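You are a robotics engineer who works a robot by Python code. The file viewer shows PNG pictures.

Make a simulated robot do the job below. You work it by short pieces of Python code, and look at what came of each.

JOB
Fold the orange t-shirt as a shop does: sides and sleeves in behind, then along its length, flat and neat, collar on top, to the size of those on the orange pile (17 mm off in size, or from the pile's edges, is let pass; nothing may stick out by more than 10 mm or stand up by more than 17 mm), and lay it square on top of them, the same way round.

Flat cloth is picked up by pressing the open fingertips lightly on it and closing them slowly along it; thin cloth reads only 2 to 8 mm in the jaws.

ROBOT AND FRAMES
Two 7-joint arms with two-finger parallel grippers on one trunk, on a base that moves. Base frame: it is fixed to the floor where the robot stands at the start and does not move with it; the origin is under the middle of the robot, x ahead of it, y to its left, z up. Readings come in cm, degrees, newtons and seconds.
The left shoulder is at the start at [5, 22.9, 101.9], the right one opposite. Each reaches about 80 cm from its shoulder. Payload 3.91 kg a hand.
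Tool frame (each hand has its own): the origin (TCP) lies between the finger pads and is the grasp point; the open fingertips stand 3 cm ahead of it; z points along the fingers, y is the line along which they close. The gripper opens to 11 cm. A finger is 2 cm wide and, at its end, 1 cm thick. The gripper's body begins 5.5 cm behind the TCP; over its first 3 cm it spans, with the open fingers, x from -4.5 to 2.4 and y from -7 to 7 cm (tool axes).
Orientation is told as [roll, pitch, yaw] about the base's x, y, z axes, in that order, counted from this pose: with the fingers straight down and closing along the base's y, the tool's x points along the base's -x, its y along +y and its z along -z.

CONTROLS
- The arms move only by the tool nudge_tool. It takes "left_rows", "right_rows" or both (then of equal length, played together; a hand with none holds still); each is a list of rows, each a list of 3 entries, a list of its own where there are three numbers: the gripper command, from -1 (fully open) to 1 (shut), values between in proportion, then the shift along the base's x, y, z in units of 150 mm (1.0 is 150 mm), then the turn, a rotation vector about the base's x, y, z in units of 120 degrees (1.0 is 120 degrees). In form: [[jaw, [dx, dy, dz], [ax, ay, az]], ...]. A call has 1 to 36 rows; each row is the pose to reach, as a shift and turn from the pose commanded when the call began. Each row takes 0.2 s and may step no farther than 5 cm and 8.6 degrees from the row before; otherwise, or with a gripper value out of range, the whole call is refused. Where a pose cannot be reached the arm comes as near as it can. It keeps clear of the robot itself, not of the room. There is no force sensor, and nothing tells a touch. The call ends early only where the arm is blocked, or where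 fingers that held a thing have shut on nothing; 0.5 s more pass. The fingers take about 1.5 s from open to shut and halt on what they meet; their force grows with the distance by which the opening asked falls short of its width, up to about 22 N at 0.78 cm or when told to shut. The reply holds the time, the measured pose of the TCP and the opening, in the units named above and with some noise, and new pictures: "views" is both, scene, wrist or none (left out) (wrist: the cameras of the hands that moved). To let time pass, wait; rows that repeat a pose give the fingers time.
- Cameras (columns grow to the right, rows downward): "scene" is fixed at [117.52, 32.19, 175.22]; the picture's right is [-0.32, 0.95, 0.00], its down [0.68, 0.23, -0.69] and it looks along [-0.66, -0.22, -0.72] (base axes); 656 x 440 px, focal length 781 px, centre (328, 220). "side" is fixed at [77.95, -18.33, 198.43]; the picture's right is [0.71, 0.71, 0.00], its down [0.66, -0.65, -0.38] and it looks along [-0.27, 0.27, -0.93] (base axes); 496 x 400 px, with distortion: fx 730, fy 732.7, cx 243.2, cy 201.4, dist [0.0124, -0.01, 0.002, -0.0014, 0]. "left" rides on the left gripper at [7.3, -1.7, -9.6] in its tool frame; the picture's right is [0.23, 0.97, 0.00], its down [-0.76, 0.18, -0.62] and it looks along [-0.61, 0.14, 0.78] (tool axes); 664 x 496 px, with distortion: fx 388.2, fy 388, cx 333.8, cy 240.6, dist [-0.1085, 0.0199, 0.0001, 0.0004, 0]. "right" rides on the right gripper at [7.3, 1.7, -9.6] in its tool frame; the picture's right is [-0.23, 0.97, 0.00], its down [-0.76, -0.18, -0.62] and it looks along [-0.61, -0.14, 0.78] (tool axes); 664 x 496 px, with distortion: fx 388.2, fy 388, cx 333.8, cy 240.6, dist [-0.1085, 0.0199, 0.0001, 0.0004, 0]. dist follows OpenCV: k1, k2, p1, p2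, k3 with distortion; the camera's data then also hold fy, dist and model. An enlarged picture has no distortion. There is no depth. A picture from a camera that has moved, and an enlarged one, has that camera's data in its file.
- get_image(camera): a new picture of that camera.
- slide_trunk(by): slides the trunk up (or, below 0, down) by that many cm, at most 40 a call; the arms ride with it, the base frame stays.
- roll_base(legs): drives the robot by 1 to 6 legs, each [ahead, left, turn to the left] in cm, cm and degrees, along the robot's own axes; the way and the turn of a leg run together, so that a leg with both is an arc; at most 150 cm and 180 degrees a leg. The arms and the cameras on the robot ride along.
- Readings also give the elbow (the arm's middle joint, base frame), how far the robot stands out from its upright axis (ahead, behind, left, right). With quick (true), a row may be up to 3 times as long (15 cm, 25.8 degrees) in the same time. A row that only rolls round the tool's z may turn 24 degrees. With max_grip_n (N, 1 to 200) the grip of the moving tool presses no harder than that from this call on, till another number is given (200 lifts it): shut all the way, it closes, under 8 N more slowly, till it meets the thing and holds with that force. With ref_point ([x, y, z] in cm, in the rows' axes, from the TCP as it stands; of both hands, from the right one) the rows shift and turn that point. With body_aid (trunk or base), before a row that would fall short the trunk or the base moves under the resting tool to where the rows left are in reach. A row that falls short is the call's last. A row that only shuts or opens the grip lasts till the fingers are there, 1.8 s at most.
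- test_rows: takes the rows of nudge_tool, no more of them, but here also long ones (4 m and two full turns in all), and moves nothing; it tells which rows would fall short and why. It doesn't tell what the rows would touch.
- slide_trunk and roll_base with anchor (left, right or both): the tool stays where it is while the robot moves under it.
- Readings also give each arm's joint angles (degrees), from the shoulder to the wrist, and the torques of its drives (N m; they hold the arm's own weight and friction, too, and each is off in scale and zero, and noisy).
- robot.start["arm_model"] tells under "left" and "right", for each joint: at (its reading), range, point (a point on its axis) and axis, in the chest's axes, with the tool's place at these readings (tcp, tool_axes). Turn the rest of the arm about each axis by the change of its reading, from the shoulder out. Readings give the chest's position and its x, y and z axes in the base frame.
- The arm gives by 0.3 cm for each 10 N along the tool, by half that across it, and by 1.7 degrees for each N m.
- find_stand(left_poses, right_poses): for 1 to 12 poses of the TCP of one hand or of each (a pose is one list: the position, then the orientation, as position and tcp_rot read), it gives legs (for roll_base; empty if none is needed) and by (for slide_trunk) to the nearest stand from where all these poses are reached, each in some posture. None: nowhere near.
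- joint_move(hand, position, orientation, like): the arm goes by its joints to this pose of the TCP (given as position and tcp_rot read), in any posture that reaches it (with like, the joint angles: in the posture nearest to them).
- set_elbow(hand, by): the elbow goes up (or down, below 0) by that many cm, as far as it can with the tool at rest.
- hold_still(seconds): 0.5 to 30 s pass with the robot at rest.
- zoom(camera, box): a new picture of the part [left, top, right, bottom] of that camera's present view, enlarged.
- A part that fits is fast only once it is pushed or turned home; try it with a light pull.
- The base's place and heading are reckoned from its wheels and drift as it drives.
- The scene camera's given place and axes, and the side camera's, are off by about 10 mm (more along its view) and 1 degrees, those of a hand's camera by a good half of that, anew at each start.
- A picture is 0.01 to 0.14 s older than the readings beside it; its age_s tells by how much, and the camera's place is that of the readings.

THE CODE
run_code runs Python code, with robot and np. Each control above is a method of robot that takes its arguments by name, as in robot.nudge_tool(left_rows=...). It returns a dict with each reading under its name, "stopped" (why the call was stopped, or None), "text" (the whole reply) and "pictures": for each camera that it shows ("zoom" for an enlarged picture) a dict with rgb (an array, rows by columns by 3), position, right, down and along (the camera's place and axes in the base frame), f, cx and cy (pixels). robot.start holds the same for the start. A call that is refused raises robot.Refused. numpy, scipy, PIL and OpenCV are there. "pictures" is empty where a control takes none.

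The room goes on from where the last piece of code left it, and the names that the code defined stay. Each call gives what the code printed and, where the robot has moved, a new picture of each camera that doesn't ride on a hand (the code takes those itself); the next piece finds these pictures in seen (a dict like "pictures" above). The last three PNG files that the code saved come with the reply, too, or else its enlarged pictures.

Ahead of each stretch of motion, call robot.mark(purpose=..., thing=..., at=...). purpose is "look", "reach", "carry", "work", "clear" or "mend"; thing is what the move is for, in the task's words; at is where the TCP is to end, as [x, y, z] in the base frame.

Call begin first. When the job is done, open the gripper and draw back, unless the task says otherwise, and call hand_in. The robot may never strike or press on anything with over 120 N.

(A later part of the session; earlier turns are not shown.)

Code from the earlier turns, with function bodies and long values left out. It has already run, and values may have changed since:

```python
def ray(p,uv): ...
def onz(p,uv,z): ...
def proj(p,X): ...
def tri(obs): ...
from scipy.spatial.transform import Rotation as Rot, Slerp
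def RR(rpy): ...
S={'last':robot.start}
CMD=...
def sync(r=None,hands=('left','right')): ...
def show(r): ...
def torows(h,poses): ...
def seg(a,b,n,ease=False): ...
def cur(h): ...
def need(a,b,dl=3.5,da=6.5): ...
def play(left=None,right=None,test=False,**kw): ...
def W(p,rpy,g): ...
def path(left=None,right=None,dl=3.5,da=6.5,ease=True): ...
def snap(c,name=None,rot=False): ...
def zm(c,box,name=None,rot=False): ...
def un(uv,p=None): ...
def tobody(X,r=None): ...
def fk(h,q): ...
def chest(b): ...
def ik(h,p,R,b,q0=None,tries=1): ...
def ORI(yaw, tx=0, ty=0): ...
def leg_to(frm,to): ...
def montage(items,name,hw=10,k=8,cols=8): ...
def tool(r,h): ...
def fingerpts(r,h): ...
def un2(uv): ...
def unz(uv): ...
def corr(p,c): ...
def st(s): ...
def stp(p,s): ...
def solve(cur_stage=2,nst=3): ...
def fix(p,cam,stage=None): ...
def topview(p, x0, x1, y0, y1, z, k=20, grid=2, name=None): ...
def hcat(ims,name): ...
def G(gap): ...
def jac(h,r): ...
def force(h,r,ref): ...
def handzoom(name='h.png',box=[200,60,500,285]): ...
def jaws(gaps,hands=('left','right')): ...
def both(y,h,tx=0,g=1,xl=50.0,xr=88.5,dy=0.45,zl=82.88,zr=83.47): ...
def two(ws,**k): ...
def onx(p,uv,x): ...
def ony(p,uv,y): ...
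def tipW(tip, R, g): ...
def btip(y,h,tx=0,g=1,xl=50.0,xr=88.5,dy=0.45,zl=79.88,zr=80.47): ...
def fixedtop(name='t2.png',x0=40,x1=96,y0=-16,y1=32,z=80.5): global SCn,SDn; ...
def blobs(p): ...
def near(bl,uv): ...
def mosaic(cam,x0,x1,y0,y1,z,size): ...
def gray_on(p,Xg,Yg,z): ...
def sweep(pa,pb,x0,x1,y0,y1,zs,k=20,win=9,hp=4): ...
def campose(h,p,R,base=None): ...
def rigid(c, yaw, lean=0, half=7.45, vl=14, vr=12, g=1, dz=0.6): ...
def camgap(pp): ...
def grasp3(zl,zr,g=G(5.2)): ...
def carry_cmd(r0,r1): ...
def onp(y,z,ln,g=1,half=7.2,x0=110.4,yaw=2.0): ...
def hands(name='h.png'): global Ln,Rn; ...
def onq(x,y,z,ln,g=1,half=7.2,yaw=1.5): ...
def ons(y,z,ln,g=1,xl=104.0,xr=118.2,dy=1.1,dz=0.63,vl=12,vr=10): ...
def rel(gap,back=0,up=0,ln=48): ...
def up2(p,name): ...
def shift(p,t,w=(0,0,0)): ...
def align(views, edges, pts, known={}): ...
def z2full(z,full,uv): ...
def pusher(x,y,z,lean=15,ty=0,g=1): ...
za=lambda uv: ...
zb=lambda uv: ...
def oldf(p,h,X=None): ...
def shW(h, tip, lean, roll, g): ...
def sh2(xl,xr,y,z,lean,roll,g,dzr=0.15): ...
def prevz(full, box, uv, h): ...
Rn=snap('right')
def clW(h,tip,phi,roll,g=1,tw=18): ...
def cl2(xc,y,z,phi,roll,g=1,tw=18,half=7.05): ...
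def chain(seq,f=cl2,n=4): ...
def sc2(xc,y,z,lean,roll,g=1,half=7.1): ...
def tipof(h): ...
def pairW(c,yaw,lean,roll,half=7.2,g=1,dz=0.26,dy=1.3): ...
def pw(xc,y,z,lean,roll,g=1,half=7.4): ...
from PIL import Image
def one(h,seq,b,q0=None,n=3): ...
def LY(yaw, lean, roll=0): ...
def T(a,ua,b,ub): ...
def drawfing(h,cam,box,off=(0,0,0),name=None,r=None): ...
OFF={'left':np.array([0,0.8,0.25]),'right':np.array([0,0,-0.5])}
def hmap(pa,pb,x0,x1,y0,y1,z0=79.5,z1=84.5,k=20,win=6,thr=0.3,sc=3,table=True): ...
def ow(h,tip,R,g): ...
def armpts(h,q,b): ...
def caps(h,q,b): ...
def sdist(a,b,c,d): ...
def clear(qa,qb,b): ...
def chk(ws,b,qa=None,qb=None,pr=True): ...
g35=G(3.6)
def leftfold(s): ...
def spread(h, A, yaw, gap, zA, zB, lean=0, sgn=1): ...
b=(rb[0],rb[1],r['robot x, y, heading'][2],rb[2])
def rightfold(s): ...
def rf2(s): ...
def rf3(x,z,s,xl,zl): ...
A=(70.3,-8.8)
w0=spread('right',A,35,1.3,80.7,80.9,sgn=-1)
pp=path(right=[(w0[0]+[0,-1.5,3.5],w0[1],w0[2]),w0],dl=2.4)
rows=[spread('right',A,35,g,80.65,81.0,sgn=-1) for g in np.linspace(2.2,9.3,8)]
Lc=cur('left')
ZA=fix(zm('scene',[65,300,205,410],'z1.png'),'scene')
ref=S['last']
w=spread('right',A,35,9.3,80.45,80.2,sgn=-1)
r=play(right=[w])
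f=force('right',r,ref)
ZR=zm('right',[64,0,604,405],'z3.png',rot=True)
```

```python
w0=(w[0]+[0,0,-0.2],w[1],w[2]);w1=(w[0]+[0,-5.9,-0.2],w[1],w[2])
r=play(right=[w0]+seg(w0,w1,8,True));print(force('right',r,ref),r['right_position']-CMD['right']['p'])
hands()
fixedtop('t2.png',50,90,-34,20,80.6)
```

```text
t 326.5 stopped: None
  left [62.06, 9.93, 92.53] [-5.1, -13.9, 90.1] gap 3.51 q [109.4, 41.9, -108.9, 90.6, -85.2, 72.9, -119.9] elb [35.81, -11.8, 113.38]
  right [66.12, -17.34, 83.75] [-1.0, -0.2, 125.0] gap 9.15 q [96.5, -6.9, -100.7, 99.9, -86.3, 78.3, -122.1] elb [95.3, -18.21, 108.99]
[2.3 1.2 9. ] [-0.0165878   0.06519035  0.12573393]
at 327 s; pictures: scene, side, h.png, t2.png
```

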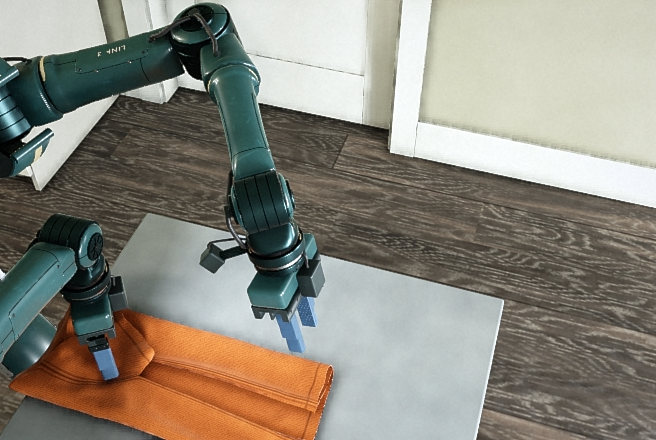

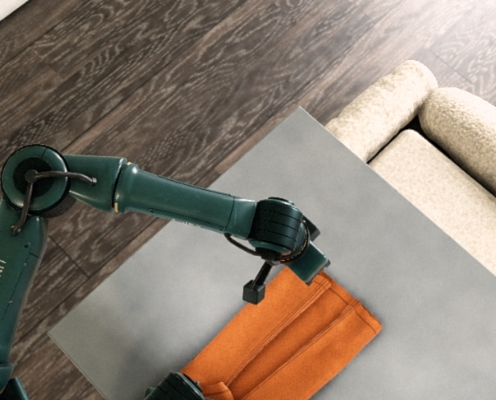

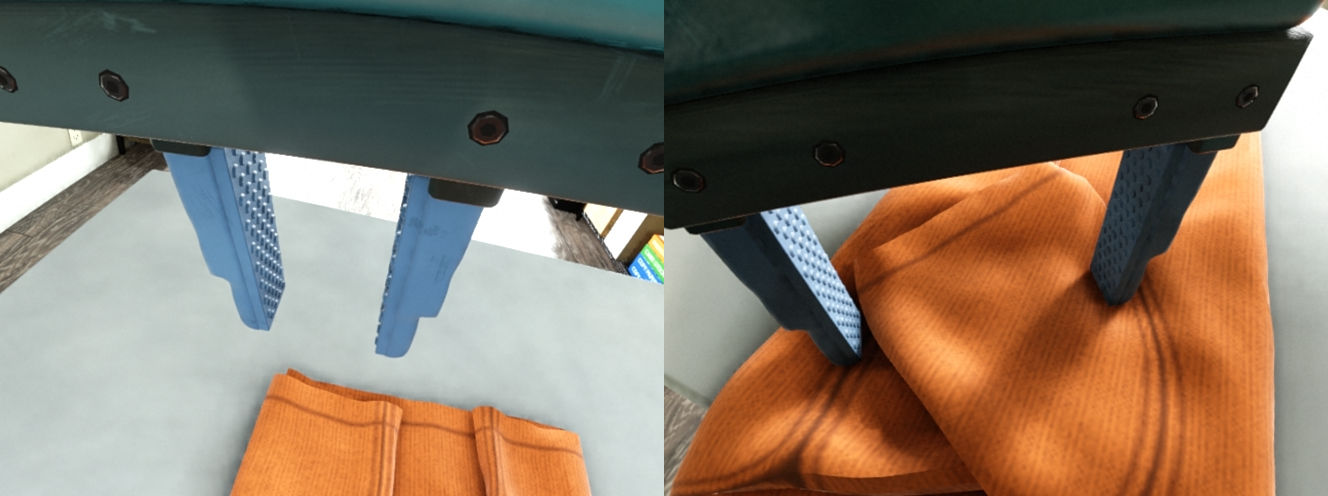

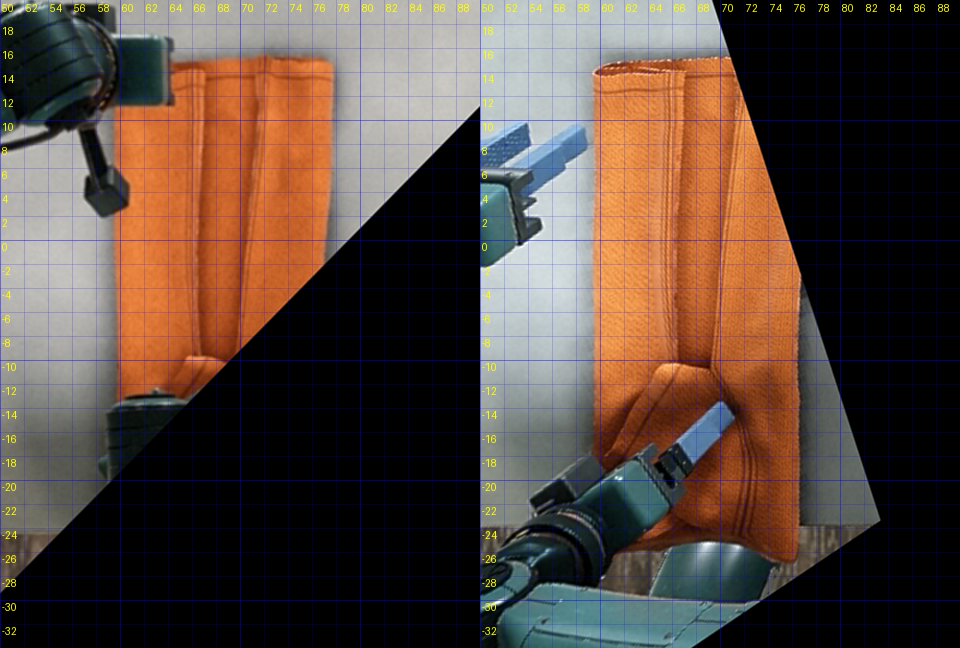

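```python
def duo(xc,y,z,lean,g=1,half=7.4,vl=13,vr=11,yaw=0,dzr=0):
    Rz=Rot.from_euler('z',yaw,degrees=True);Rg=Rz*Rot.from_euler('x',lean,degrees=True);c=np.array([xc,y,z],float);ex=Rz.apply([1,0,0])
    return ow('left',c-half*ex,Rg*ORI(180,0,-vl),g),ow('right',c+half*ex+[0,0,dzr],Rg*ORI(0,0,vr),g)
qa=np.array([100,10,-105,60,-90,70,-40.]);qb=np.array([100,10,-105,60,-90,70,-40.])
print('near');o,qa,qb=chk([duo(68.6,14,80.3,-5),duo(68.6,4,88.5,2),duo(68.6,-5.5,97,10),duo(68.6,-12,92.5,18)],(68.6,-44.5,90,106),qa,qb)
for by,bz in((-76,106),(-78,100),(-80,94)):
    print(by,bz);chk([duo(68.6,-12,92.5,18),duo(68.6,-18,87.5,35),duo(68.6,-24.4,82.3,48),duo(68.6,-31,83,55),duo(68.6,-31,82,68),duo(68.6,-25,80.5,68),duo(68.6,-25,80.5,78)],(68.6,by,90,bz),qa,qb)
```

```text
near
   [  92.   14. -105.   54.  -66.   75.  -54.] 0.0 | [  91.   13. -100.   51.  -71.   80.  -53.] 0.0 clear -0.8
   [ 103.   32. -101.   96.  -75.   73.  -29.] 0.0 | [102.  31. -98.  94. -77.  77. -28.] 0.0 clear 0.1
   [116.  40. -95. 120. -74.  76. -11.] 0.0 | [110.  38. -87. 118. -77.  84.  -9.] 0.0 clear -0.2
   [115.  41. -97. 141. -90.  72.  10.] 0.04 | [108.  40. -88. 139. -90.  80.  10.] 0.0 clear -0.3
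-76 106
   [100.  20. -95.  65. -84.  71. -47.] 0.0 | [ 98.  19. -90.  63. -89.  75. -47.] 0.0 clear -0.1
   [  94.   34.  -97.  101. -117.   60.  -18.] 0.0 | [  93.   33.  -95.  100. -118.   64.  -19.] 0.0 clear -0.3
   [  82.   39. -100.  121. -153.   65.    3.] 0.0 | [  82.   38.  -99.  120. -152.   69.    2.] 0.0 clear -0.7
   [ 118.   15. -142.  135. -161.   68.   54.] 0.81 | [ 119.   15. -143.  135. -161.   69.   55.] 0.05 clear -0.9
   [ 112.    2. -144.  133. -161.   87.   62.] 3.12 | [ 113.    3. -144.  133. -161.   87.   62.] 2.38 clear -4.5
   [ 111.    6. -144.  121. -161.   75.   55.] 3.84 | [ 111.    6. -144.  121. -161.   76.   55.] 3.11 clear -5.3
   [ 107.    1. -144.  119. -161.   88.   58.] 5.59 | [ 107.    1. -144.  119. -161.   88.   58.] 4.86 clear -5.1
-78 100
   [104.  15. -92.  52. -81.  78. -54.] 0.0 | [103.  12. -87.  49. -87.  82. -54.] 0.0 clear -0.0
   [  99.   32.  -94.   96. -108.   63.  -25.] 0.0 | [ 101.   31.  -94.   94. -108.   65.  -25.] 0.0 clear -0.6
   [  90.   39.  -97.  119. -141.   66.   -2.] 0.0 | [  92.   38.  -98.  118. -140.   68.   -2.] 0.0 clear -0.3
   [  87.   41.  -99.  135. -156.   78.    8.] 0.0 | [  91.   39. -101.  135. -153.   79.   10.] 0.0 clear -0.7
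   [ 125.    7. -144.  136. -161.   77.   61.] 1.77 | [ 125.    8. -144.  136. -161.   77.   60.] 1.03 clear -2.7
   [ 121.   10. -144.  123. -161.   67.   54.] 2.46 | [ 121.   10. -144.  123. -161.   68.   54.] 1.73 clear -3.7
   [ 117.    4. -144.  122. -161.   81.   57.] 4.26 | [ 118.    4. -144.  122. -161.   81.   57.] 3.54 clear -4.9
-80 94
   [108.   4. -89.  30. -79.  85. -65.] 0.0 | [108.  -1. -84.  21. -85.  88. -68.] 0.0 clear -1.0
   [ 104.   29.  -90.   87. -101.   68.  -32.] 0.0 | [ 101.   28.  -85.   85. -105.   73.  -33.] 0.0 clear -0.1
   [  97.   39.  -94.  115. -130.   66.   -9.] 0.0 | [  95.   37.  -90.  114. -130.   70.  -10.] 0.0 clear -0.2
   [  98.   42.  -96.  133. -142.   75.    4.] 0.0 | [  95.   40.  -91.  131. -141.   80.    1.] 0.0 clear -0.0
   [ 129.   22. -138.  136. -161.   69.   46.] 0.36 | [ 111.   34. -119.  135. -161.   77.   25.] 0.0 clear -0.3
   [ 119.   27. -131.  124. -161.   62.   34.] 0.89 | [ 123.   22. -136.  123. -161.   62.   41.] 0.25 clear -1.5
   [ 127.    8. -144.  123. -161.   71.   55.] 3.0 | [ 127.    9. -144.  123. -161.   72.   55.] 2.3 clear -4.2
at 327 s; pictures: none, as the robot has not moved
```

```python
robot.mark(purpose='reach',thing='hem of the orange t-shirt',at=[68.6,14,83.5])
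g5=G(5.0);tr=tipof('right')+OFF['right']
pp=path(right=[ow('right',tr+[0,0,3],CMD['right']['R'],CMD['right']['g']),ow('right',[78,-10,90.5],LY(-12,4,4),G(6.5))],left=[ow('left',[62.5,10,90.5],LY(8,12,-5),g35),ow('left',[66,3,92],LY(45,5,-8),g5)],dl=3.4,da=8)
o,_,_=chk([(pp['left'][i],pp['right'][i]) for i in list(range(0,len(pp['left']),2))+[-1]],b)
if o[:,2].min()>1.5:
    r0=play(**pp)
    leg=leg_to(r0['robot x, y, heading'],(68.6,-44.8,90));print(leg)
    r=robot.roll_base(legs=[leg]);show(r);print(r['robot x, y, heading'],r['chest position'],r['stands out'])
    if r['stopped']:print(r['text'])
    sync();print(tipof('left'),tipof('right'))
    rb=r['chest position'];b=(rb[0],rb[1],r['robot x, y, heading'][2],rb[2])
    hands();fixedtop('t2.png',50,90,-34,20,80.6)
```

```text
[ 109.   41. -108.   91.  -85.   74. -115.] 0.0 | [  98.   -6.  -99.  100.  -85.   80. -122.] 0.0 clear 7.6
   [ 111.   40. -109.   93.  -84.   76. -102.] 0.0 | [ 100.   -2.  -97.  102.  -83.   81. -117.] 0.0 clear 5.2
   [ 112.   39. -109.   96.  -82.   78.  -86.] 0.0 | [ 102.    6.  -95.  104.  -81.   82. -107.] 0.0 clear 2.2
   [ 113.   38. -108.   99.  -81.   79.  -70.] 0.0 | [104.  13. -94. 105. -80.  83. -98.] 0.0 clear 0.6
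   [ 114.   38. -108.  101.  -80.   79.  -62.] 0.0 | [105.  17. -93. 104. -80.  83. -94.] 0.0 clear -1.7
at 327 s; pictures: none, as the robot has not moved
```

```python
pp=path(right=[ow('right',tr+[0,0,3],CMD['right']['R'],CMD['right']['g']),ow('right',[86,-11,90.5],LY(-30,4,5),G(6.0))],left=[ow('left',[62.2,10.5,90.3],LY(6,13,-5),g35),ow('left',[63,7,91],LY(35,6,-8),g5)],dl=3.6,da=8)
o,_,_=chk([(pp['left'][i],pp['right'][i]) for i in list(range(0,len(pp['left']),2))+[-1]],b)
if o[:,2].min()>1.5:
    r0=play(**pp)
    leg=leg_to(r0['robot x, y, heading'],(68.6,-44.8,90));print(leg)
    r=robot.roll_base(legs=[leg]);show(r);print(r['robot x, y, heading'],r['chest position'],r['stands out'])
    if r['stopped']:print(r['text'])
    sync();print(tipof('left'),tipof('right'))
    rb=r['chest position'];b=(rb[0],rb[1],r['robot x, y, heading'][2],rb[2])
    hands();fixedtop('t2.png',50,90,-34,20,80.6)
```

```text
[ 110.   40. -109.   91.  -85.   74. -113.] 0.0 | [  99.   -6.  -98.  101.  -83.   81. -122.] 0.0 clear 8.1
   [ 111.   40. -109.   92.  -84.   75. -106.] 0.0 | [ 101.    3.  -97.  106.  -82.   80. -111.] 0.0 clear 6.4
   [ 111.   40. -109.   93.  -83.   76.  -99.] 0.0 | [ 103.   11.  -97.  110.  -81.   80. -102.] 0.0 clear 7.7
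   [ 112.   40. -109.   94.  -82.   76.  -91.] 0.0 | [105.  20. -97. 112. -81.  80. -93.] 0.0 clear 6.9
   [ 112.   40. -109.   94.  -81.   77.  -84.] 0.0 | [108.  27. -97. 113. -80.  81. -85.] 0.0 clear 8.5
   [ 112.   40. -109.   95.  -81.   77.  -81.] 0.0 | [109.  31. -98. 113. -79.  81. -82.] 0.0 clear 9.9
t 329.5 stopped: None
  left [63.17, 6.12, 93.55] [-7.9, -6.0, 124.8] gap 5.05 q [112.3, 40.8, -109.7, 95.2, -80.9, 77.2, -80.8] elb [36.21, -12.01, 114.81]
  right [85.92, -11.37, 93.96] [5.1, -4.0, 59.9] gap 5.88 q [107.6, 30.8, -96.8, 112.9, -79.8, 81.8, -81.9] elb [113.69, -26.5, 114.21]
[3.6901315128744474, 1.812101893637523, 12.700000000000003]
t 331.0 stopped: None
  left [49.69, 6.98, 93.55] [-7.9, -6.0, 137.6] gap 5.05 q [112.3, 40.8, -109.7, 95.1, -80.9, 77.2, -80.8] elb [27.49, -16.59, 114.78]
  right [75.73, -5.06, 93.95] [5.1, -4.0, 72.8] gap 5.88 q [107.7, 30.7, -96.8, 112.9, -79.9, 81.9, -81.9] elb [106.19, -13.61, 114.2]
[68.9, -45.11, 89.4] [69.06, -44.91, 106.08] [57.0, 30.0, 49.0, 43.0]
[49.73866646  7.49393457 90.59474995] [75.53688127 -4.78202061 90.96915572]
at 331 s; pictures: scene, side, h.png, t2.png
```

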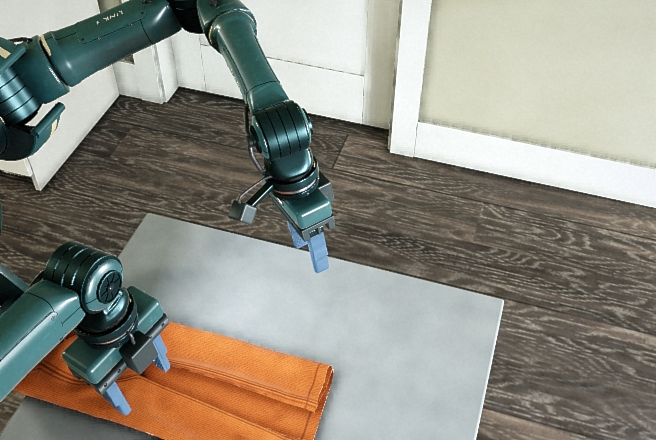

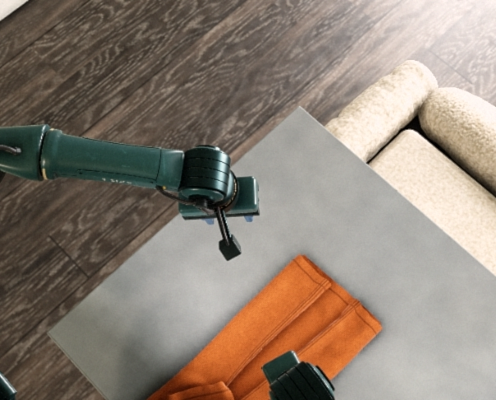

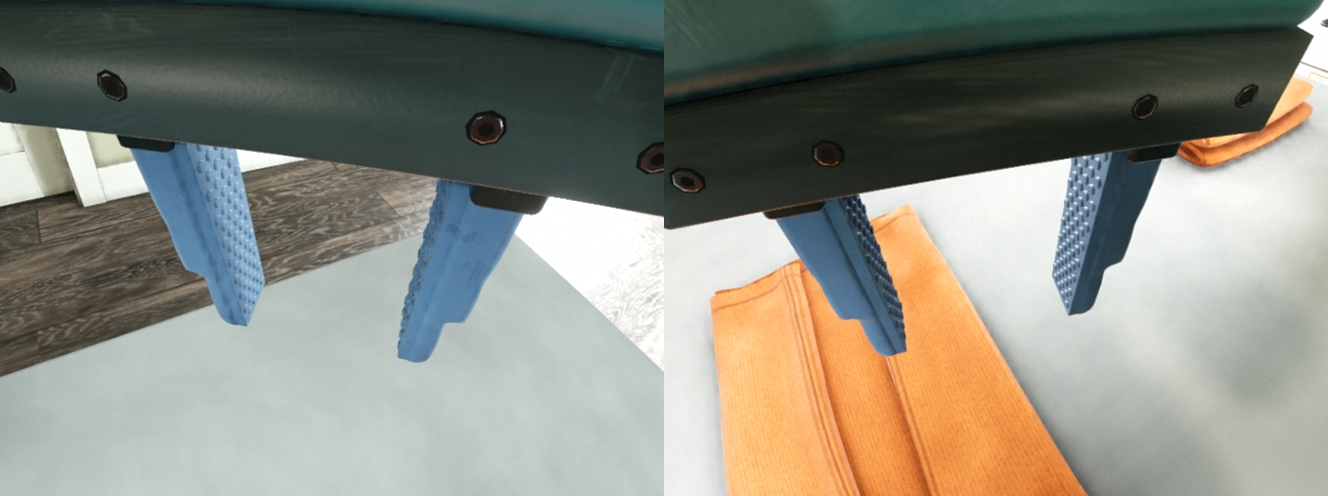

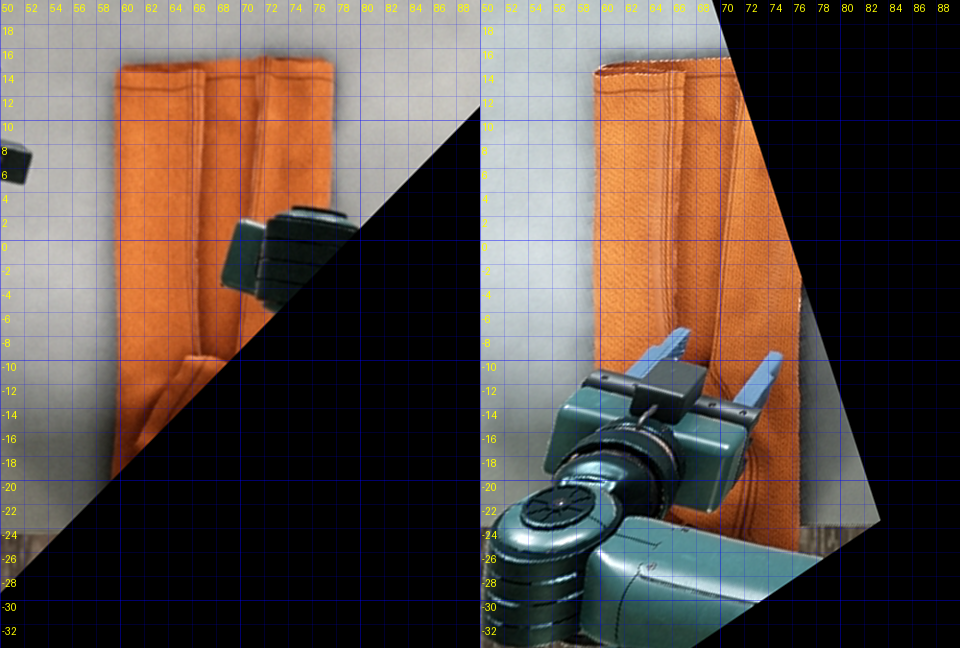

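```python
def duo(xc,y,z,lean,g=1,half=7.45,vl=14,vr=12,yaw=0,dzr=0):
    Rz=Rot.from_euler('z',yaw,degrees=True);Rg=Rz*Rot.from_euler('x',lean,degrees=True);c=np.array([xc,y,z],float);ex=Rz.apply([1,0,0])
    return ow('left',c-half*ex,Rg*ORI(180,0,-vl),g),ow('right',c+half*ex+[0,0,dzr],Rg*ORI(0,0,vr),g)
pp=two([duo(68.4,11.5,87,-1,g5,half=10),duo(68.65,13.5,83.5,-4,g5,yaw=1)],dl=3,da=7.5)
print(len(pp['left']),camgap(pp))
t=play(**pp,test=True)
if 'every row' in t['text']:
    r=play(**pp)
    hands()
    ln=shift(fix(Ln,'left'),OFF['left']);rn=shift(fix(Rn,'right'),OFF['right'])
    hcat([topview(ln,54,70,6,20,80.5,36,1),topview(rn,68,84,6,20,80.5,36,1)],'t3.png')
    hcat([drawfing('left','scene',[260,310,370,384],OFF['left']),drawfing('right','side',[335,285,415,350],OFF['right'])],'z.png')
```

```text
12 [19.6, 17.8, 16.1, 14.5, 13.1, 11.8, 10.9, 10.3, 10.1, 10.3, 7.8, 5.2]
every row is in reach
t 333.9 stopped: None
  left [60.82, 13.17, 86.15] [4.3, 13.9, -178.1] gap 5.05 q [95.7, 17.5, -105.2, 58.4, -64.5, 75.9, -51.8] elb [38.79, -9.7, 108.61]
  right [76.47, 13.85, 86.94] [-4.2, 11.8, 0.2] gap 4.99 q [93.6, 13.3, -99.6, 52.5, -69.8, 81.4, -53.7] elb [97.29, -9.41, 107.72]
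at 334 s; pictures: scene, side, h.png, t3.png, z.png
```

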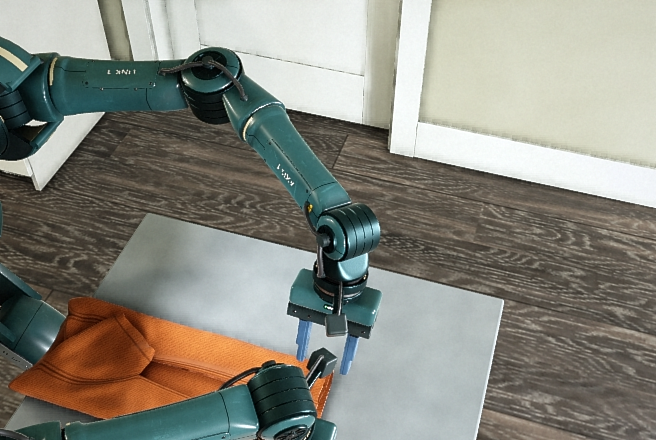

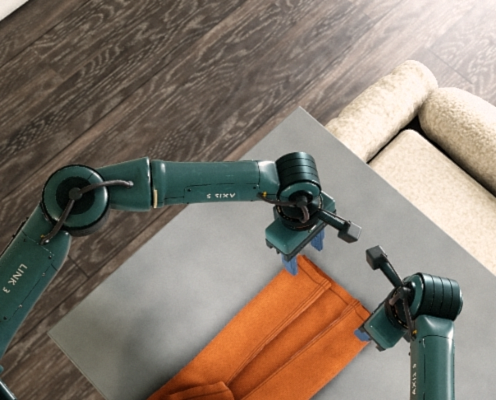

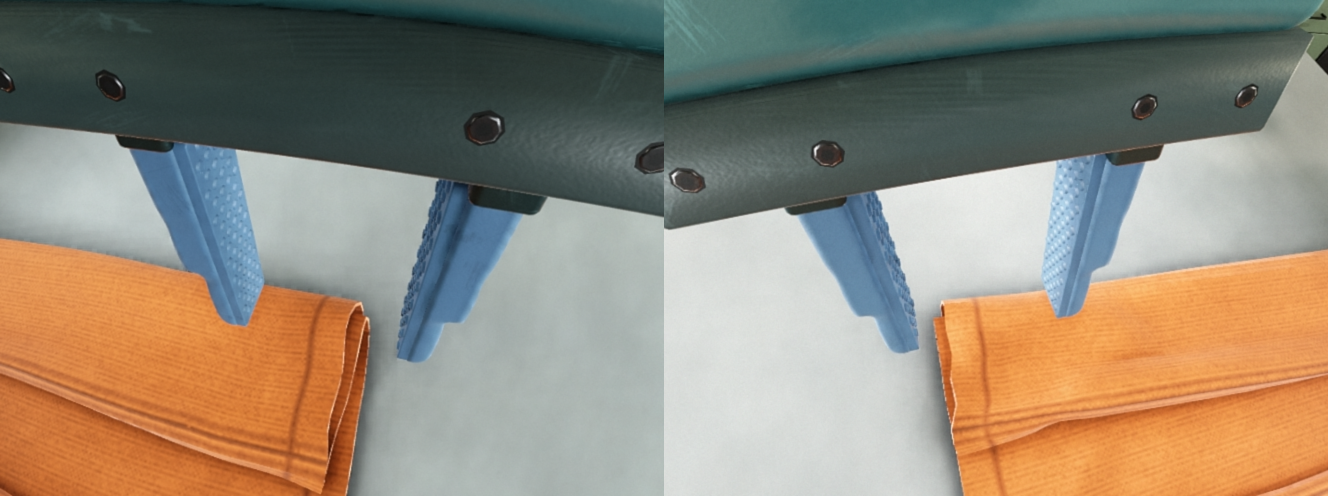

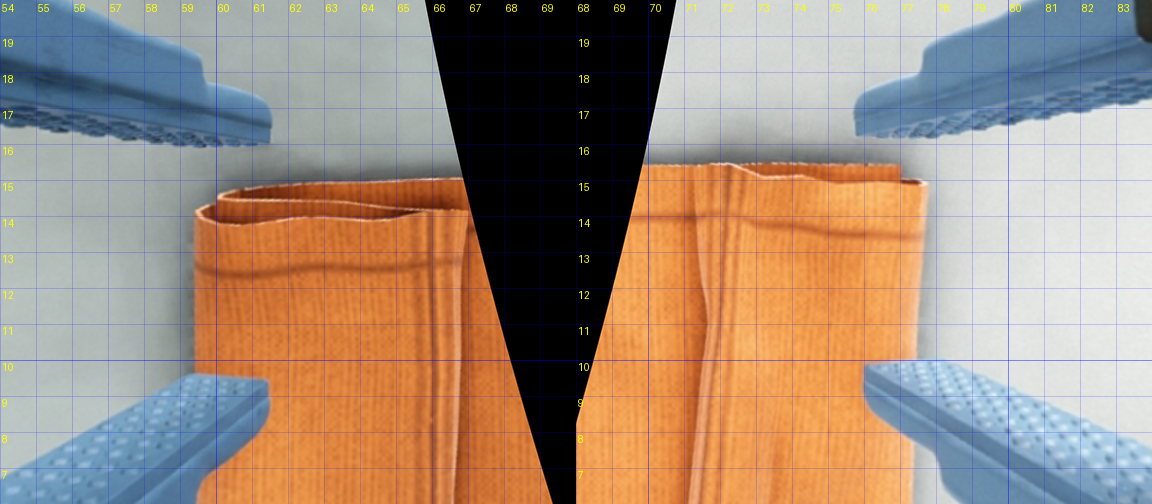

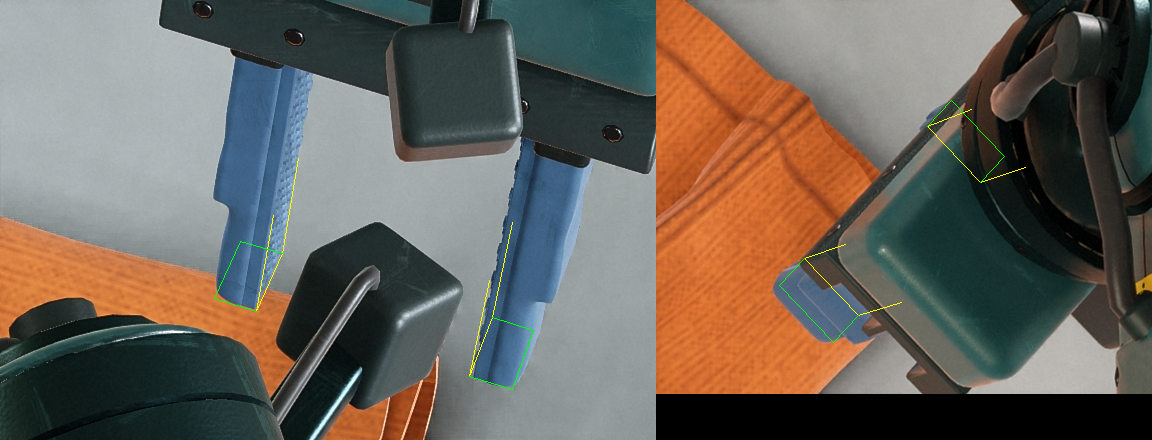

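```python
OFF['right']=np.array([0.3,-0.3,-0.5])
def duo2(xc,y,zl,zr,lean,g,**k): return duo(xc,y,zl,lean,g,dzr=zr-zl,**k)
r=play(**two([duo2(68.65,13.9,81.4,81.4,-4.5,g5,yaw=1.5)],dl=1.5));ref=r
zl=zr=80.5
for i in range(4):
    L_,R_=duo2(68.65,13.9,zl,zr,-4.5,g5,yaw=1.5)
    r=play(left=[L_],right=[R_])
    fl,fr=force('left',r,ref),force('right',r,ref)
    el=r['left_position'][2]-CMD['left']['p'][2];er=r['right_position'][2]-CMD['right']['p'][2]
    print(zl,fl,round(el,2),zr,fr,round(er,2))
    dl_=fl[2]<3.5;dr_=fr[2]<3.5
    if not(dl_ or dr_):break
    zl-=0.2*dl_;zr-=0.2*dr_
handzoom(box=[170,50,500,297])
```

```text
t 334.8 stopped: None
  left [60.81, 13.51, 84.12] [4.6, 14.0, -177.5] gap 5.05 q [93.5, 16.7, -105.5, 56.3, -64.9, 74.6, -52.7] elb [39.31, -9.49, 107.39]
  right [76.44, 14.68, 84.83] [-4.5, 11.7, 0.5] gap 4.99 q [91.2, 10.9, -99.9, 47.3, -70.2, 80.9, -57.0] elb [96.11, -9.19, 106.4]
t 335.5 stopped: None
  left [60.8, 13.49, 83.17] [4.6, 14.1, -177.5] gap 5.05 q [92.5, 16.6, -105.6, 56.1, -65.3, 73.7, -53.0] elb [39.31, -9.5, 106.91]
  right [76.42, 14.67, 83.98] [-4.5, 11.7, 0.5] gap 4.99 q [90.4, 10.8, -100.0, 47.0, -70.5, 80.2, -57.3] elb [95.99, -9.2, 105.9]
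80.5 [-0.3  0.2 -0.1] 0.02 80.5 [-0.6 -0.2 -0.5] 0.05
t 336.0 stopped: None
  left [60.76, 13.58, 82.97] [4.6, 14.1, -177.5] gap 5.05 q [92.3, 16.4, -105.6, 55.7, -65.3, 73.7, -53.3] elb [39.41, -9.51, 106.7]
  right [76.44, 14.71, 83.73] [-4.6, 11.7, 0.5] gap 4.99 q [90.1, 10.7, -100.1, 46.8, -70.6, 80.0, -57.4] elb [95.91, -9.19, 105.81]
80.3 [-1.4 -1.7  1.3] 0.02 80.3 [-0.3 -0.5 -0.1] 0.0
t 336.4 stopped: None
  left [60.76, 13.56, 82.92] [4.6, 14.1, -177.5] gap 5.06 q [92.2, 16.4, -105.6, 55.7, -65.4, 73.6, -53.3] elb [39.41, -9.51, 106.7]
  right [76.43, 14.7, 83.66] [-4.5, 11.7, 0.5] gap 4.99 q [90.0, 10.7, -100.1, 46.8, -70.6, 79.9, -57.4] elb [95.91, -9.19, 105.81]
80.1 [-1.7 -2.7  4. ] 0.17 80.1 [-0.9  0.3  2.1] 0.13
t 336.8 stopped: None
  left [60.76, 13.55, 82.92] [4.6, 14.1, -177.5] gap 5.07 q [92.2, 16.4, -105.7, 55.7, -65.4, 73.6, -53.3] elb [39.41, -9.51, 106.7]
  right [76.43, 14.69, 83.64] [-4.3, 11.7, 0.6] gap 4.97 q [90.0, 10.8, -100.1, 47.0, -70.7, 79.7, -57.4] elb [95.99, -9.2, 105.67]
80.1 [-1.3 -1.2  3.4] 0.17 79.89999999999999 [-0.9  0.2  5.4] 0.31
at 337 s; pictures: scene, side, h.png
```

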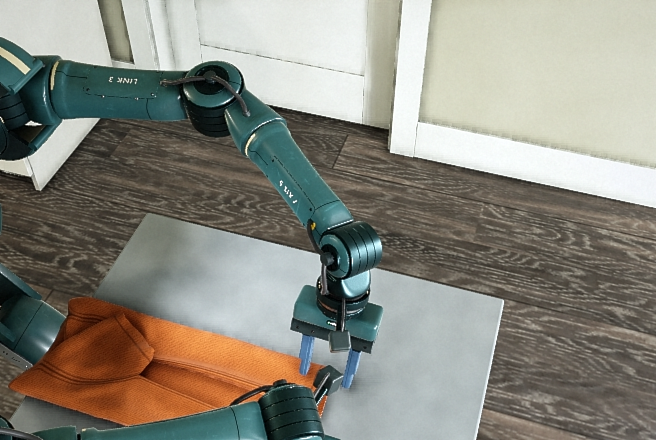

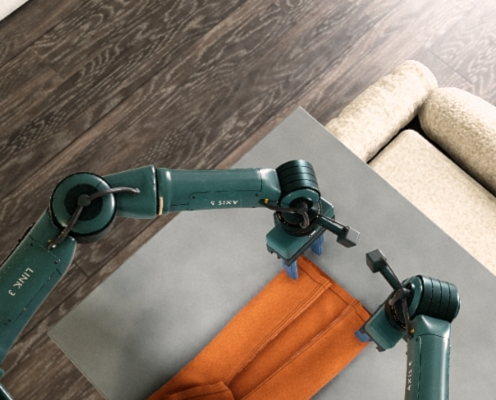

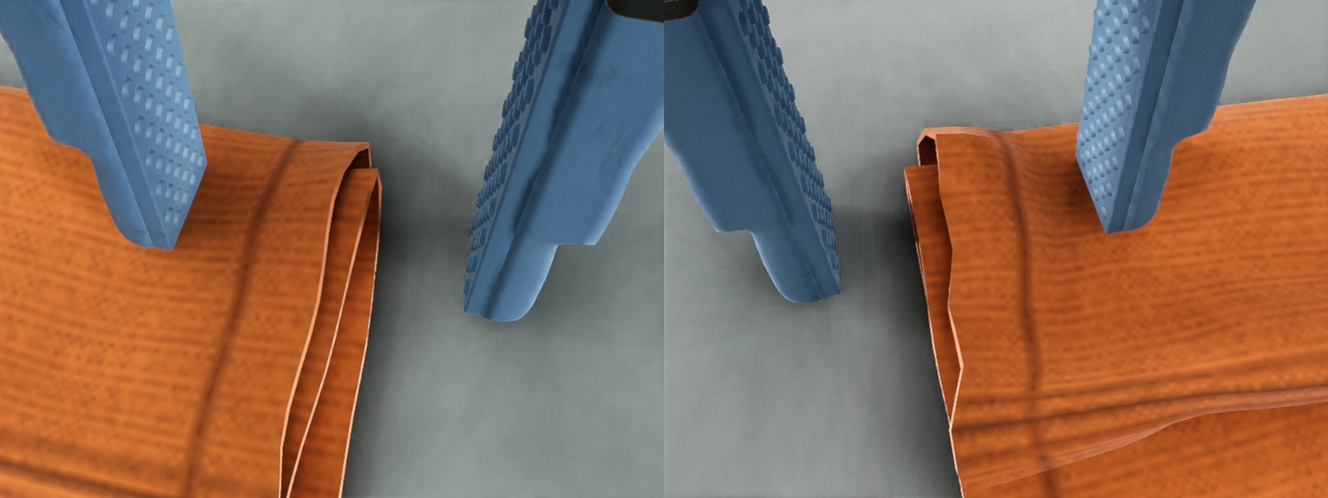

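```python
rowsL=[];rowsR=[]
for g in(4.4,3.8,3.2,2.6,2.0,1.4,0.9):
    ln_=-4.5-(5-g)*0.6;dz=-(g/2+0.5)*np.sin(np.radians(-ln_))
    L_,R_=duo2(68.65,13.9-(5-g)/2*0.85,80.36+dz,80.3+dz,ln_,G(g),yaw=1.5);rowsL.append(L_);rowsR.append(R_)
rowsL.append((L_[0],L_[1],1));rowsR.append((R_[0],R_[1],1))
r=play(left=rowsL,right=rowsR);print(force('left',r,ref),force('right',r,ref),tipof('left')+OFF['left'],tipof('right')+OFF['right'])
handzoom(box=[170,50,500,297])
fixedtop('t2.png',50,90,-34,20,80.6)
```

```text
t 343.7 stopped: None
  left [60.73, 11.85, 82.98] [7.0, 13.8, -176.9] gap 0.4 q [93.5, 17.9, -107.6, 59.8, -63.1, 73.7, -51.3] elb [38.6, -9.7, 107.4]
  right [76.42, 13.06, 83.64] [-6.8, 11.8, 0.1] gap 0.86 q [90.1, 12.7, -100.0, 51.4, -70.0, 80.7, -54.8] elb [96.99, -9.31, 105.92]
[-0.4 -0.3  2.5] [-1.2  1.2  1.6] [61.20255293 11.96248174 80.24488243] [76.09744707 12.35251826 80.18488243]
at 344 s; pictures: scene, side, h.png, t2.png
```

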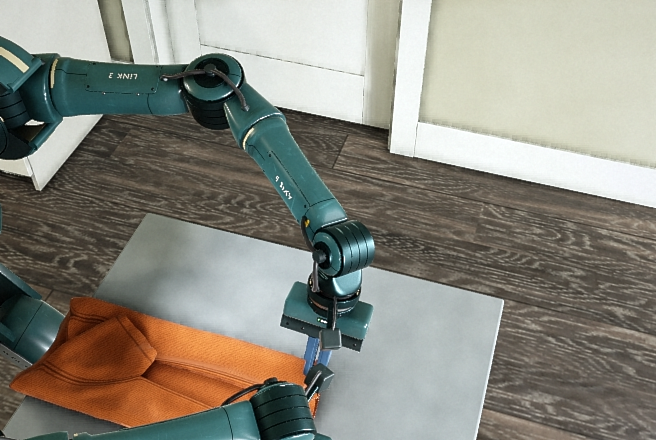

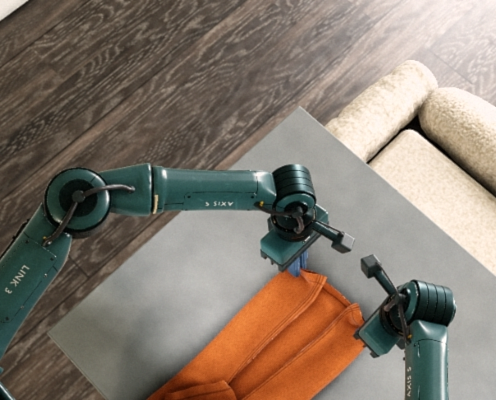

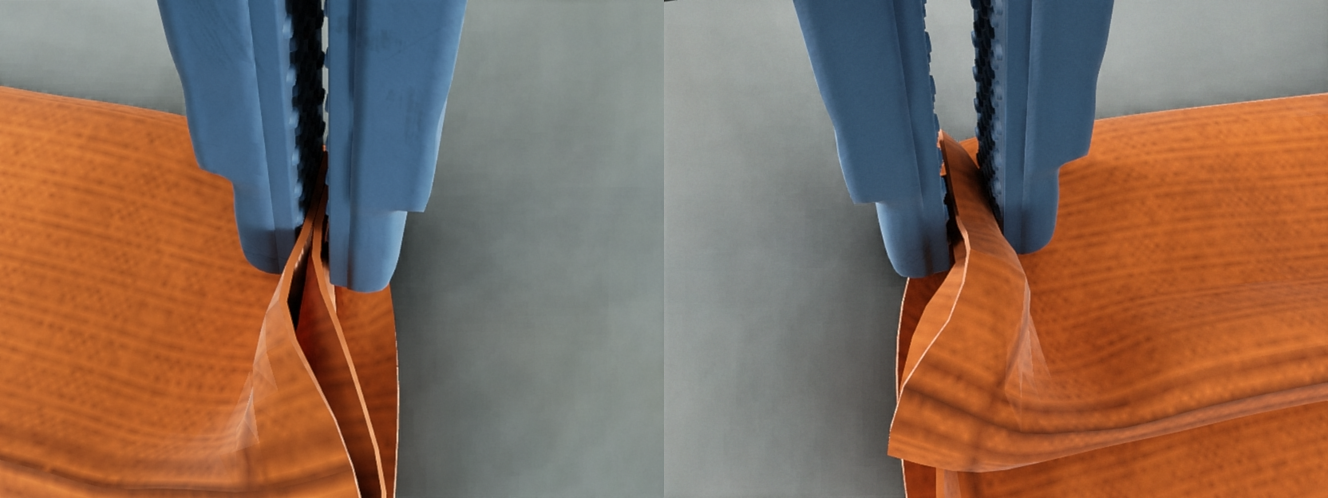

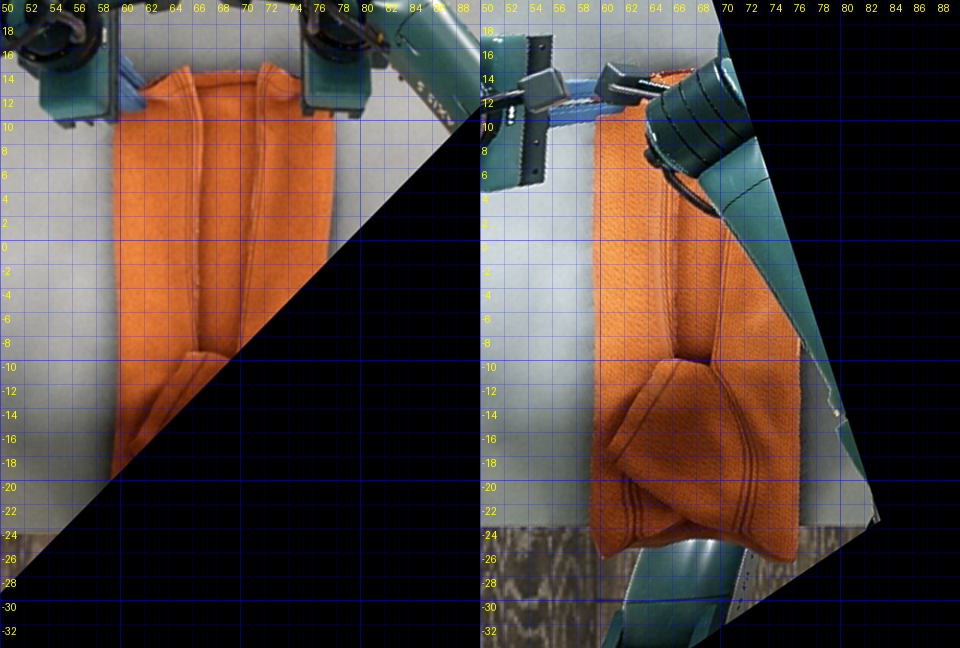

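```python
robot.mark(purpose='work',thing='orange t-shirt: fold along its length',at=[68.5,-26,85])
pp=two([duo(68.65,8.3,85.3,-3,1,yaw=1.5),duo(68.55,-4.5,96.8,8,1,yaw=1),duo(68.45,-7.5,96.0,11,1,yaw=0.7),duo(68.4,-10.5,93.6,15,1,yaw=0.5)],dl=2.0,da=5)
print(len(pp['left']),min(camgap(pp)))
t=play(**pp,test=True)
if 'every row' in t['text']:
    r=play(**pp)
    hands()
    z=zm('scene',[0,240,300,440],'z.png')
```

```text
18 5.3
every row is in reach
t 347.8 stopped: None
  left [60.52, -11.73, 96.16] [-15.3, 13.7, 176.6] gap 0.39 q [124.3, 43.2, -106.1, 136.2, -82.0, 64.2, 0.8] elb [26.4, -19.71, 119.1]
  right [76.23, -10.87, 96.97] [15.0, 11.6, 3.7] gap 0.4 q [117.1, 39.2, -97.2, 131.9, -82.6, 71.9, 0.9] elb [110.1, -17.39, 117.4]
at 348 s; pictures: scene, side, h.png, z.png
```

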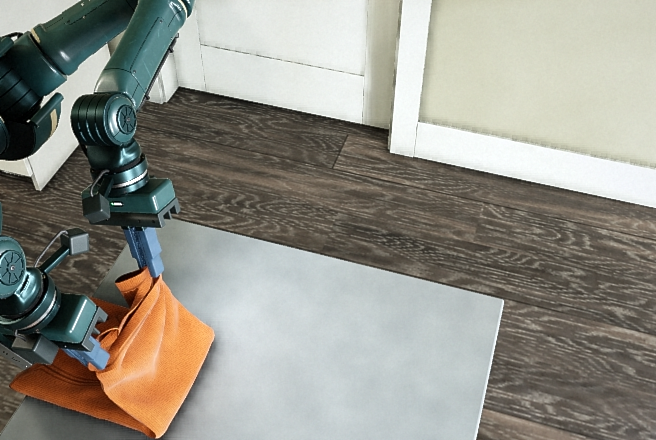

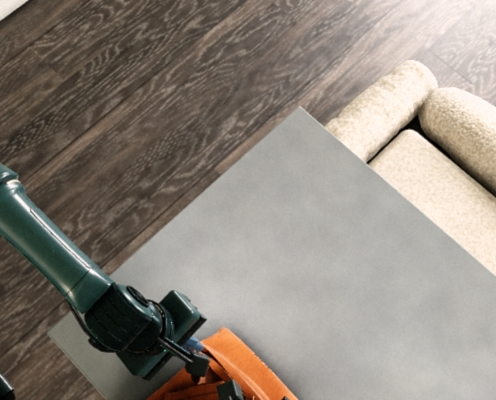

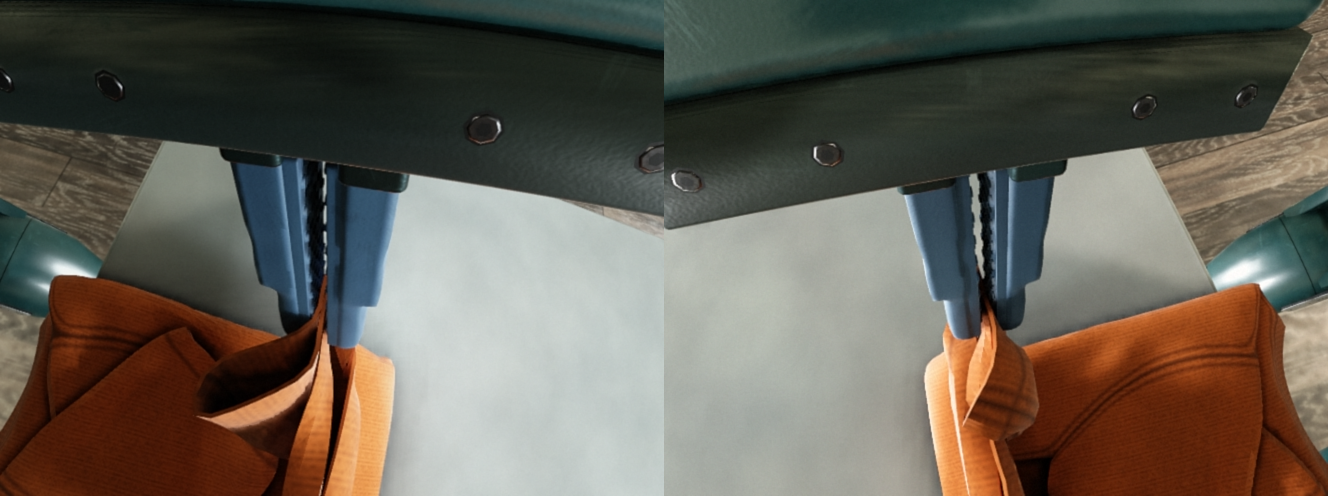

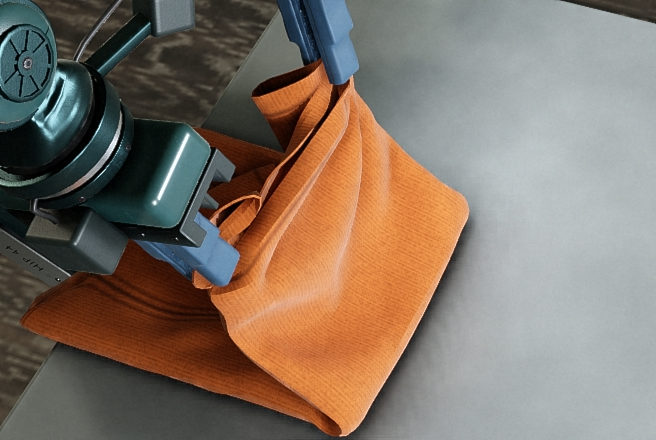

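```python
r0=S['last']
leg=leg_to(r0['robot x, y, heading'],(68.6,-75.5,90));print(leg)
r=robot.roll_base(legs=[leg],anchor='both');show(r);print(r['robot x, y, heading'],r['chest position'],r['stands out'])
if r['stopped']:print(r['text'])
sync();print(tipof('left')+OFF['left'],tipof('right')+OFF['right'])
rb=r['chest position'];b=(rb[0],rb[1],r['robot x, y, heading'][2],rb[2])
hands()
ln=shift(fix(Ln,'left'),OFF['left']);rn=shift(fix(Rn,'right'),OFF['right'])
hcat([topview(ln,52,72,-32,-2,80.6,24,1),topview(rn,66,86,-32,-2,80.6,24,1)],'t3.png')
fixedtop('t2.png',50,90,-34,4,80.6)
```

```text
[-30.41111600886622, 0.16730943975578055, 0.5]
t 356.3 stopped: None
  left [60.35, -12.25, 96.18] [-15.3, 13.5, 176.9] gap 0.39 q [104.5, 16.9, -102.8, 57.4, -71.9, 70.2, -53.0] elb [38.6, -41.7, 113.2]
  right [76.01, -11.32, 96.9] [15.3, 11.7, 4.0] gap 0.4 q [102.5, 14.1, -97.6, 52.5, -77.0, 74.6, -54.0] elb [97.2, -40.71, 112.41]
[68.77, -76.08, 90.6] [68.94, -75.81, 106.07] [68.0, 30.0, 37.0, 35.0]
[ 60.7673357  -11.09607027  93.61628014] [ 75.66940888 -10.87124229  93.56645012]
at 356 s; pictures: scene, side, h.png, t3.png, t2.png
```

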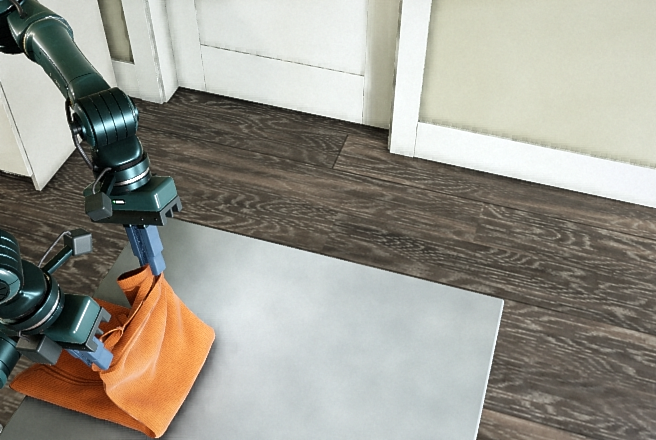

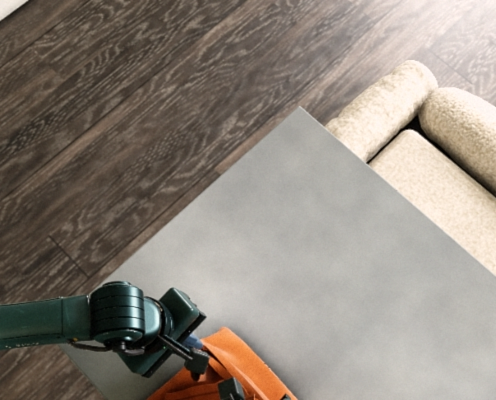

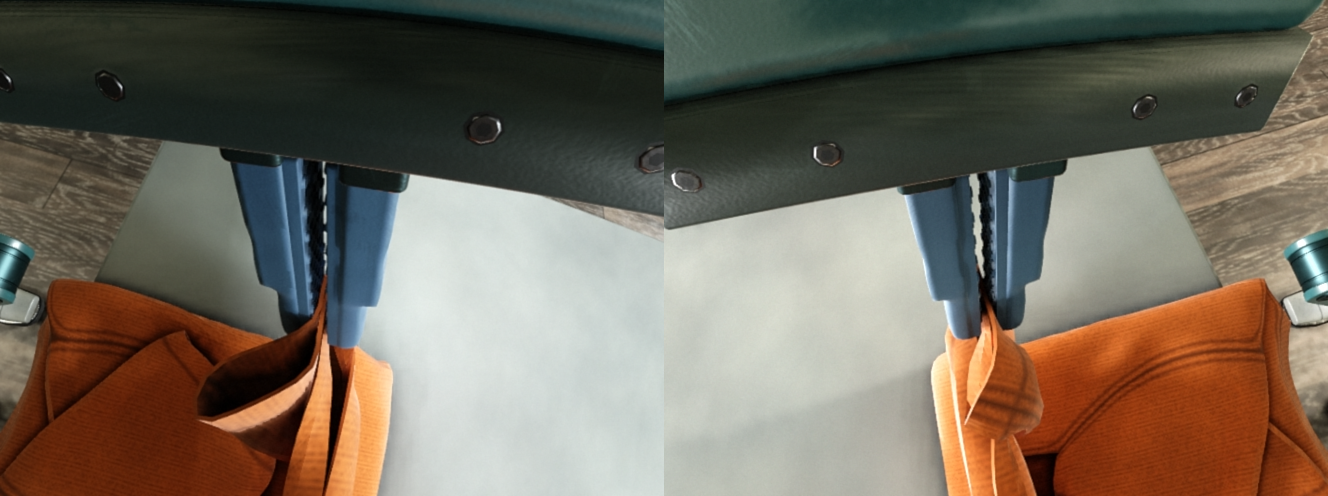

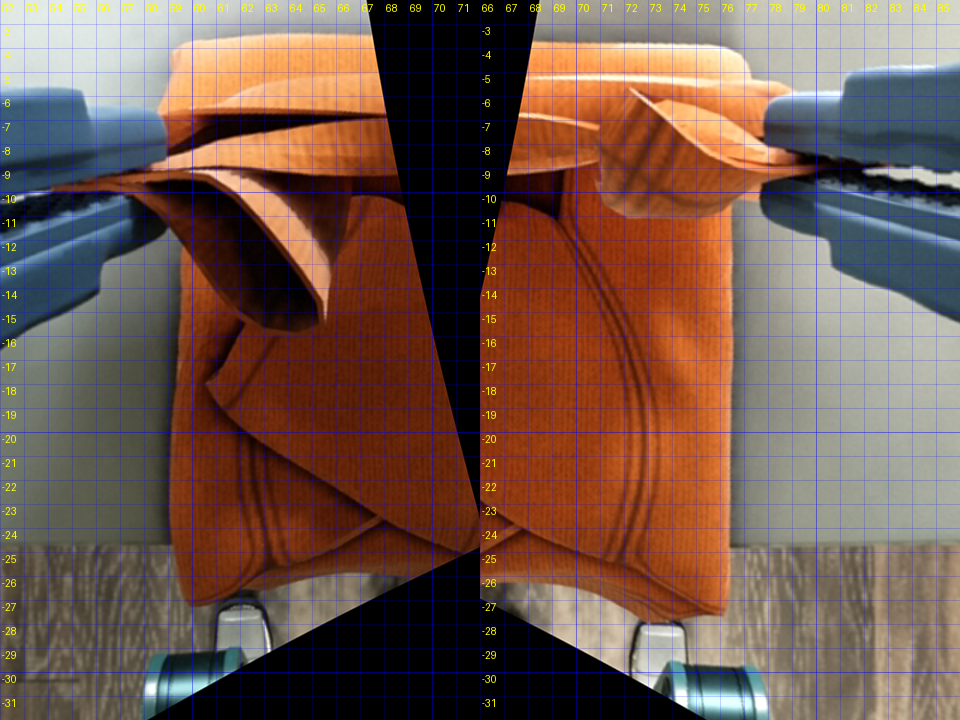

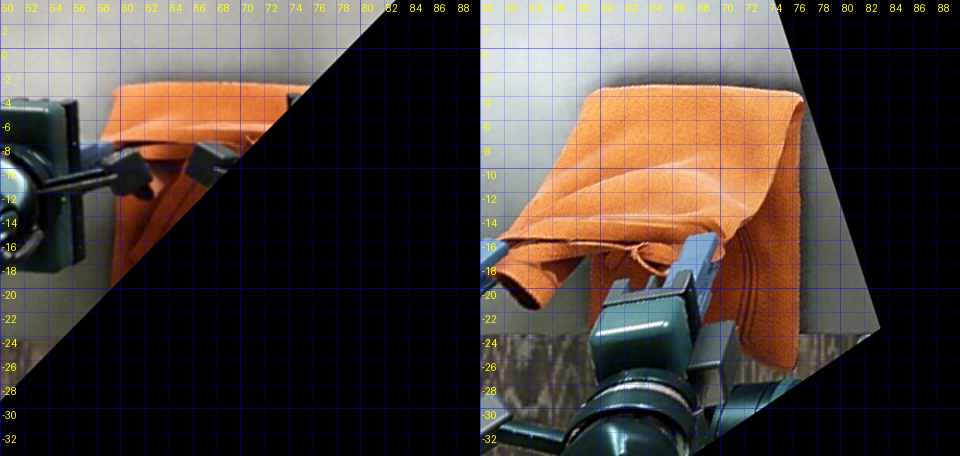

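```python
OFF['left']=np.array([0.05,1.15,0.25]);OFF['right']=np.array([0.65,0.45,-0.5])
pp=two([duo(68.35,-17.5,88.2,32,1,yaw=0,half=7.55),duo(68.3,-22.3,84.0,45,1,yaw=0,half=7.6)],dl=1.5,da=4)
print(len(pp['left']),min(camgap(pp)))
t=play(**pp,test=True)
if 'every row' in t['text']:
    r=play(**pp)
    hands()
    z=zm('scene',[0,270,254,440],'z.png')
    fixedtop('t2.png',50,90,-34,4,81.0)
```

```text
12 5.3
every row is in reach
t 359.1 stopped: None
  left [59.95, -25.52, 85.79] [-45.5, 9.8, 169.9] gap 0.39 q [100.5, 37.5, -116.4, 118.5, -142.9, 53.5, 9.1] elb [28.3, -45.71, 109.9]
  right [75.85, -24.86, 86.63] [45.5, 8.6, 8.7] gap 0.39 q [98.5, 34.7, -112.0, 116.8, -140.7, 59.1, 8.1] elb [107.7, -44.1, 109.3]
at 359 s; pictures: scene, side, h.png, z.png, t2.png
```

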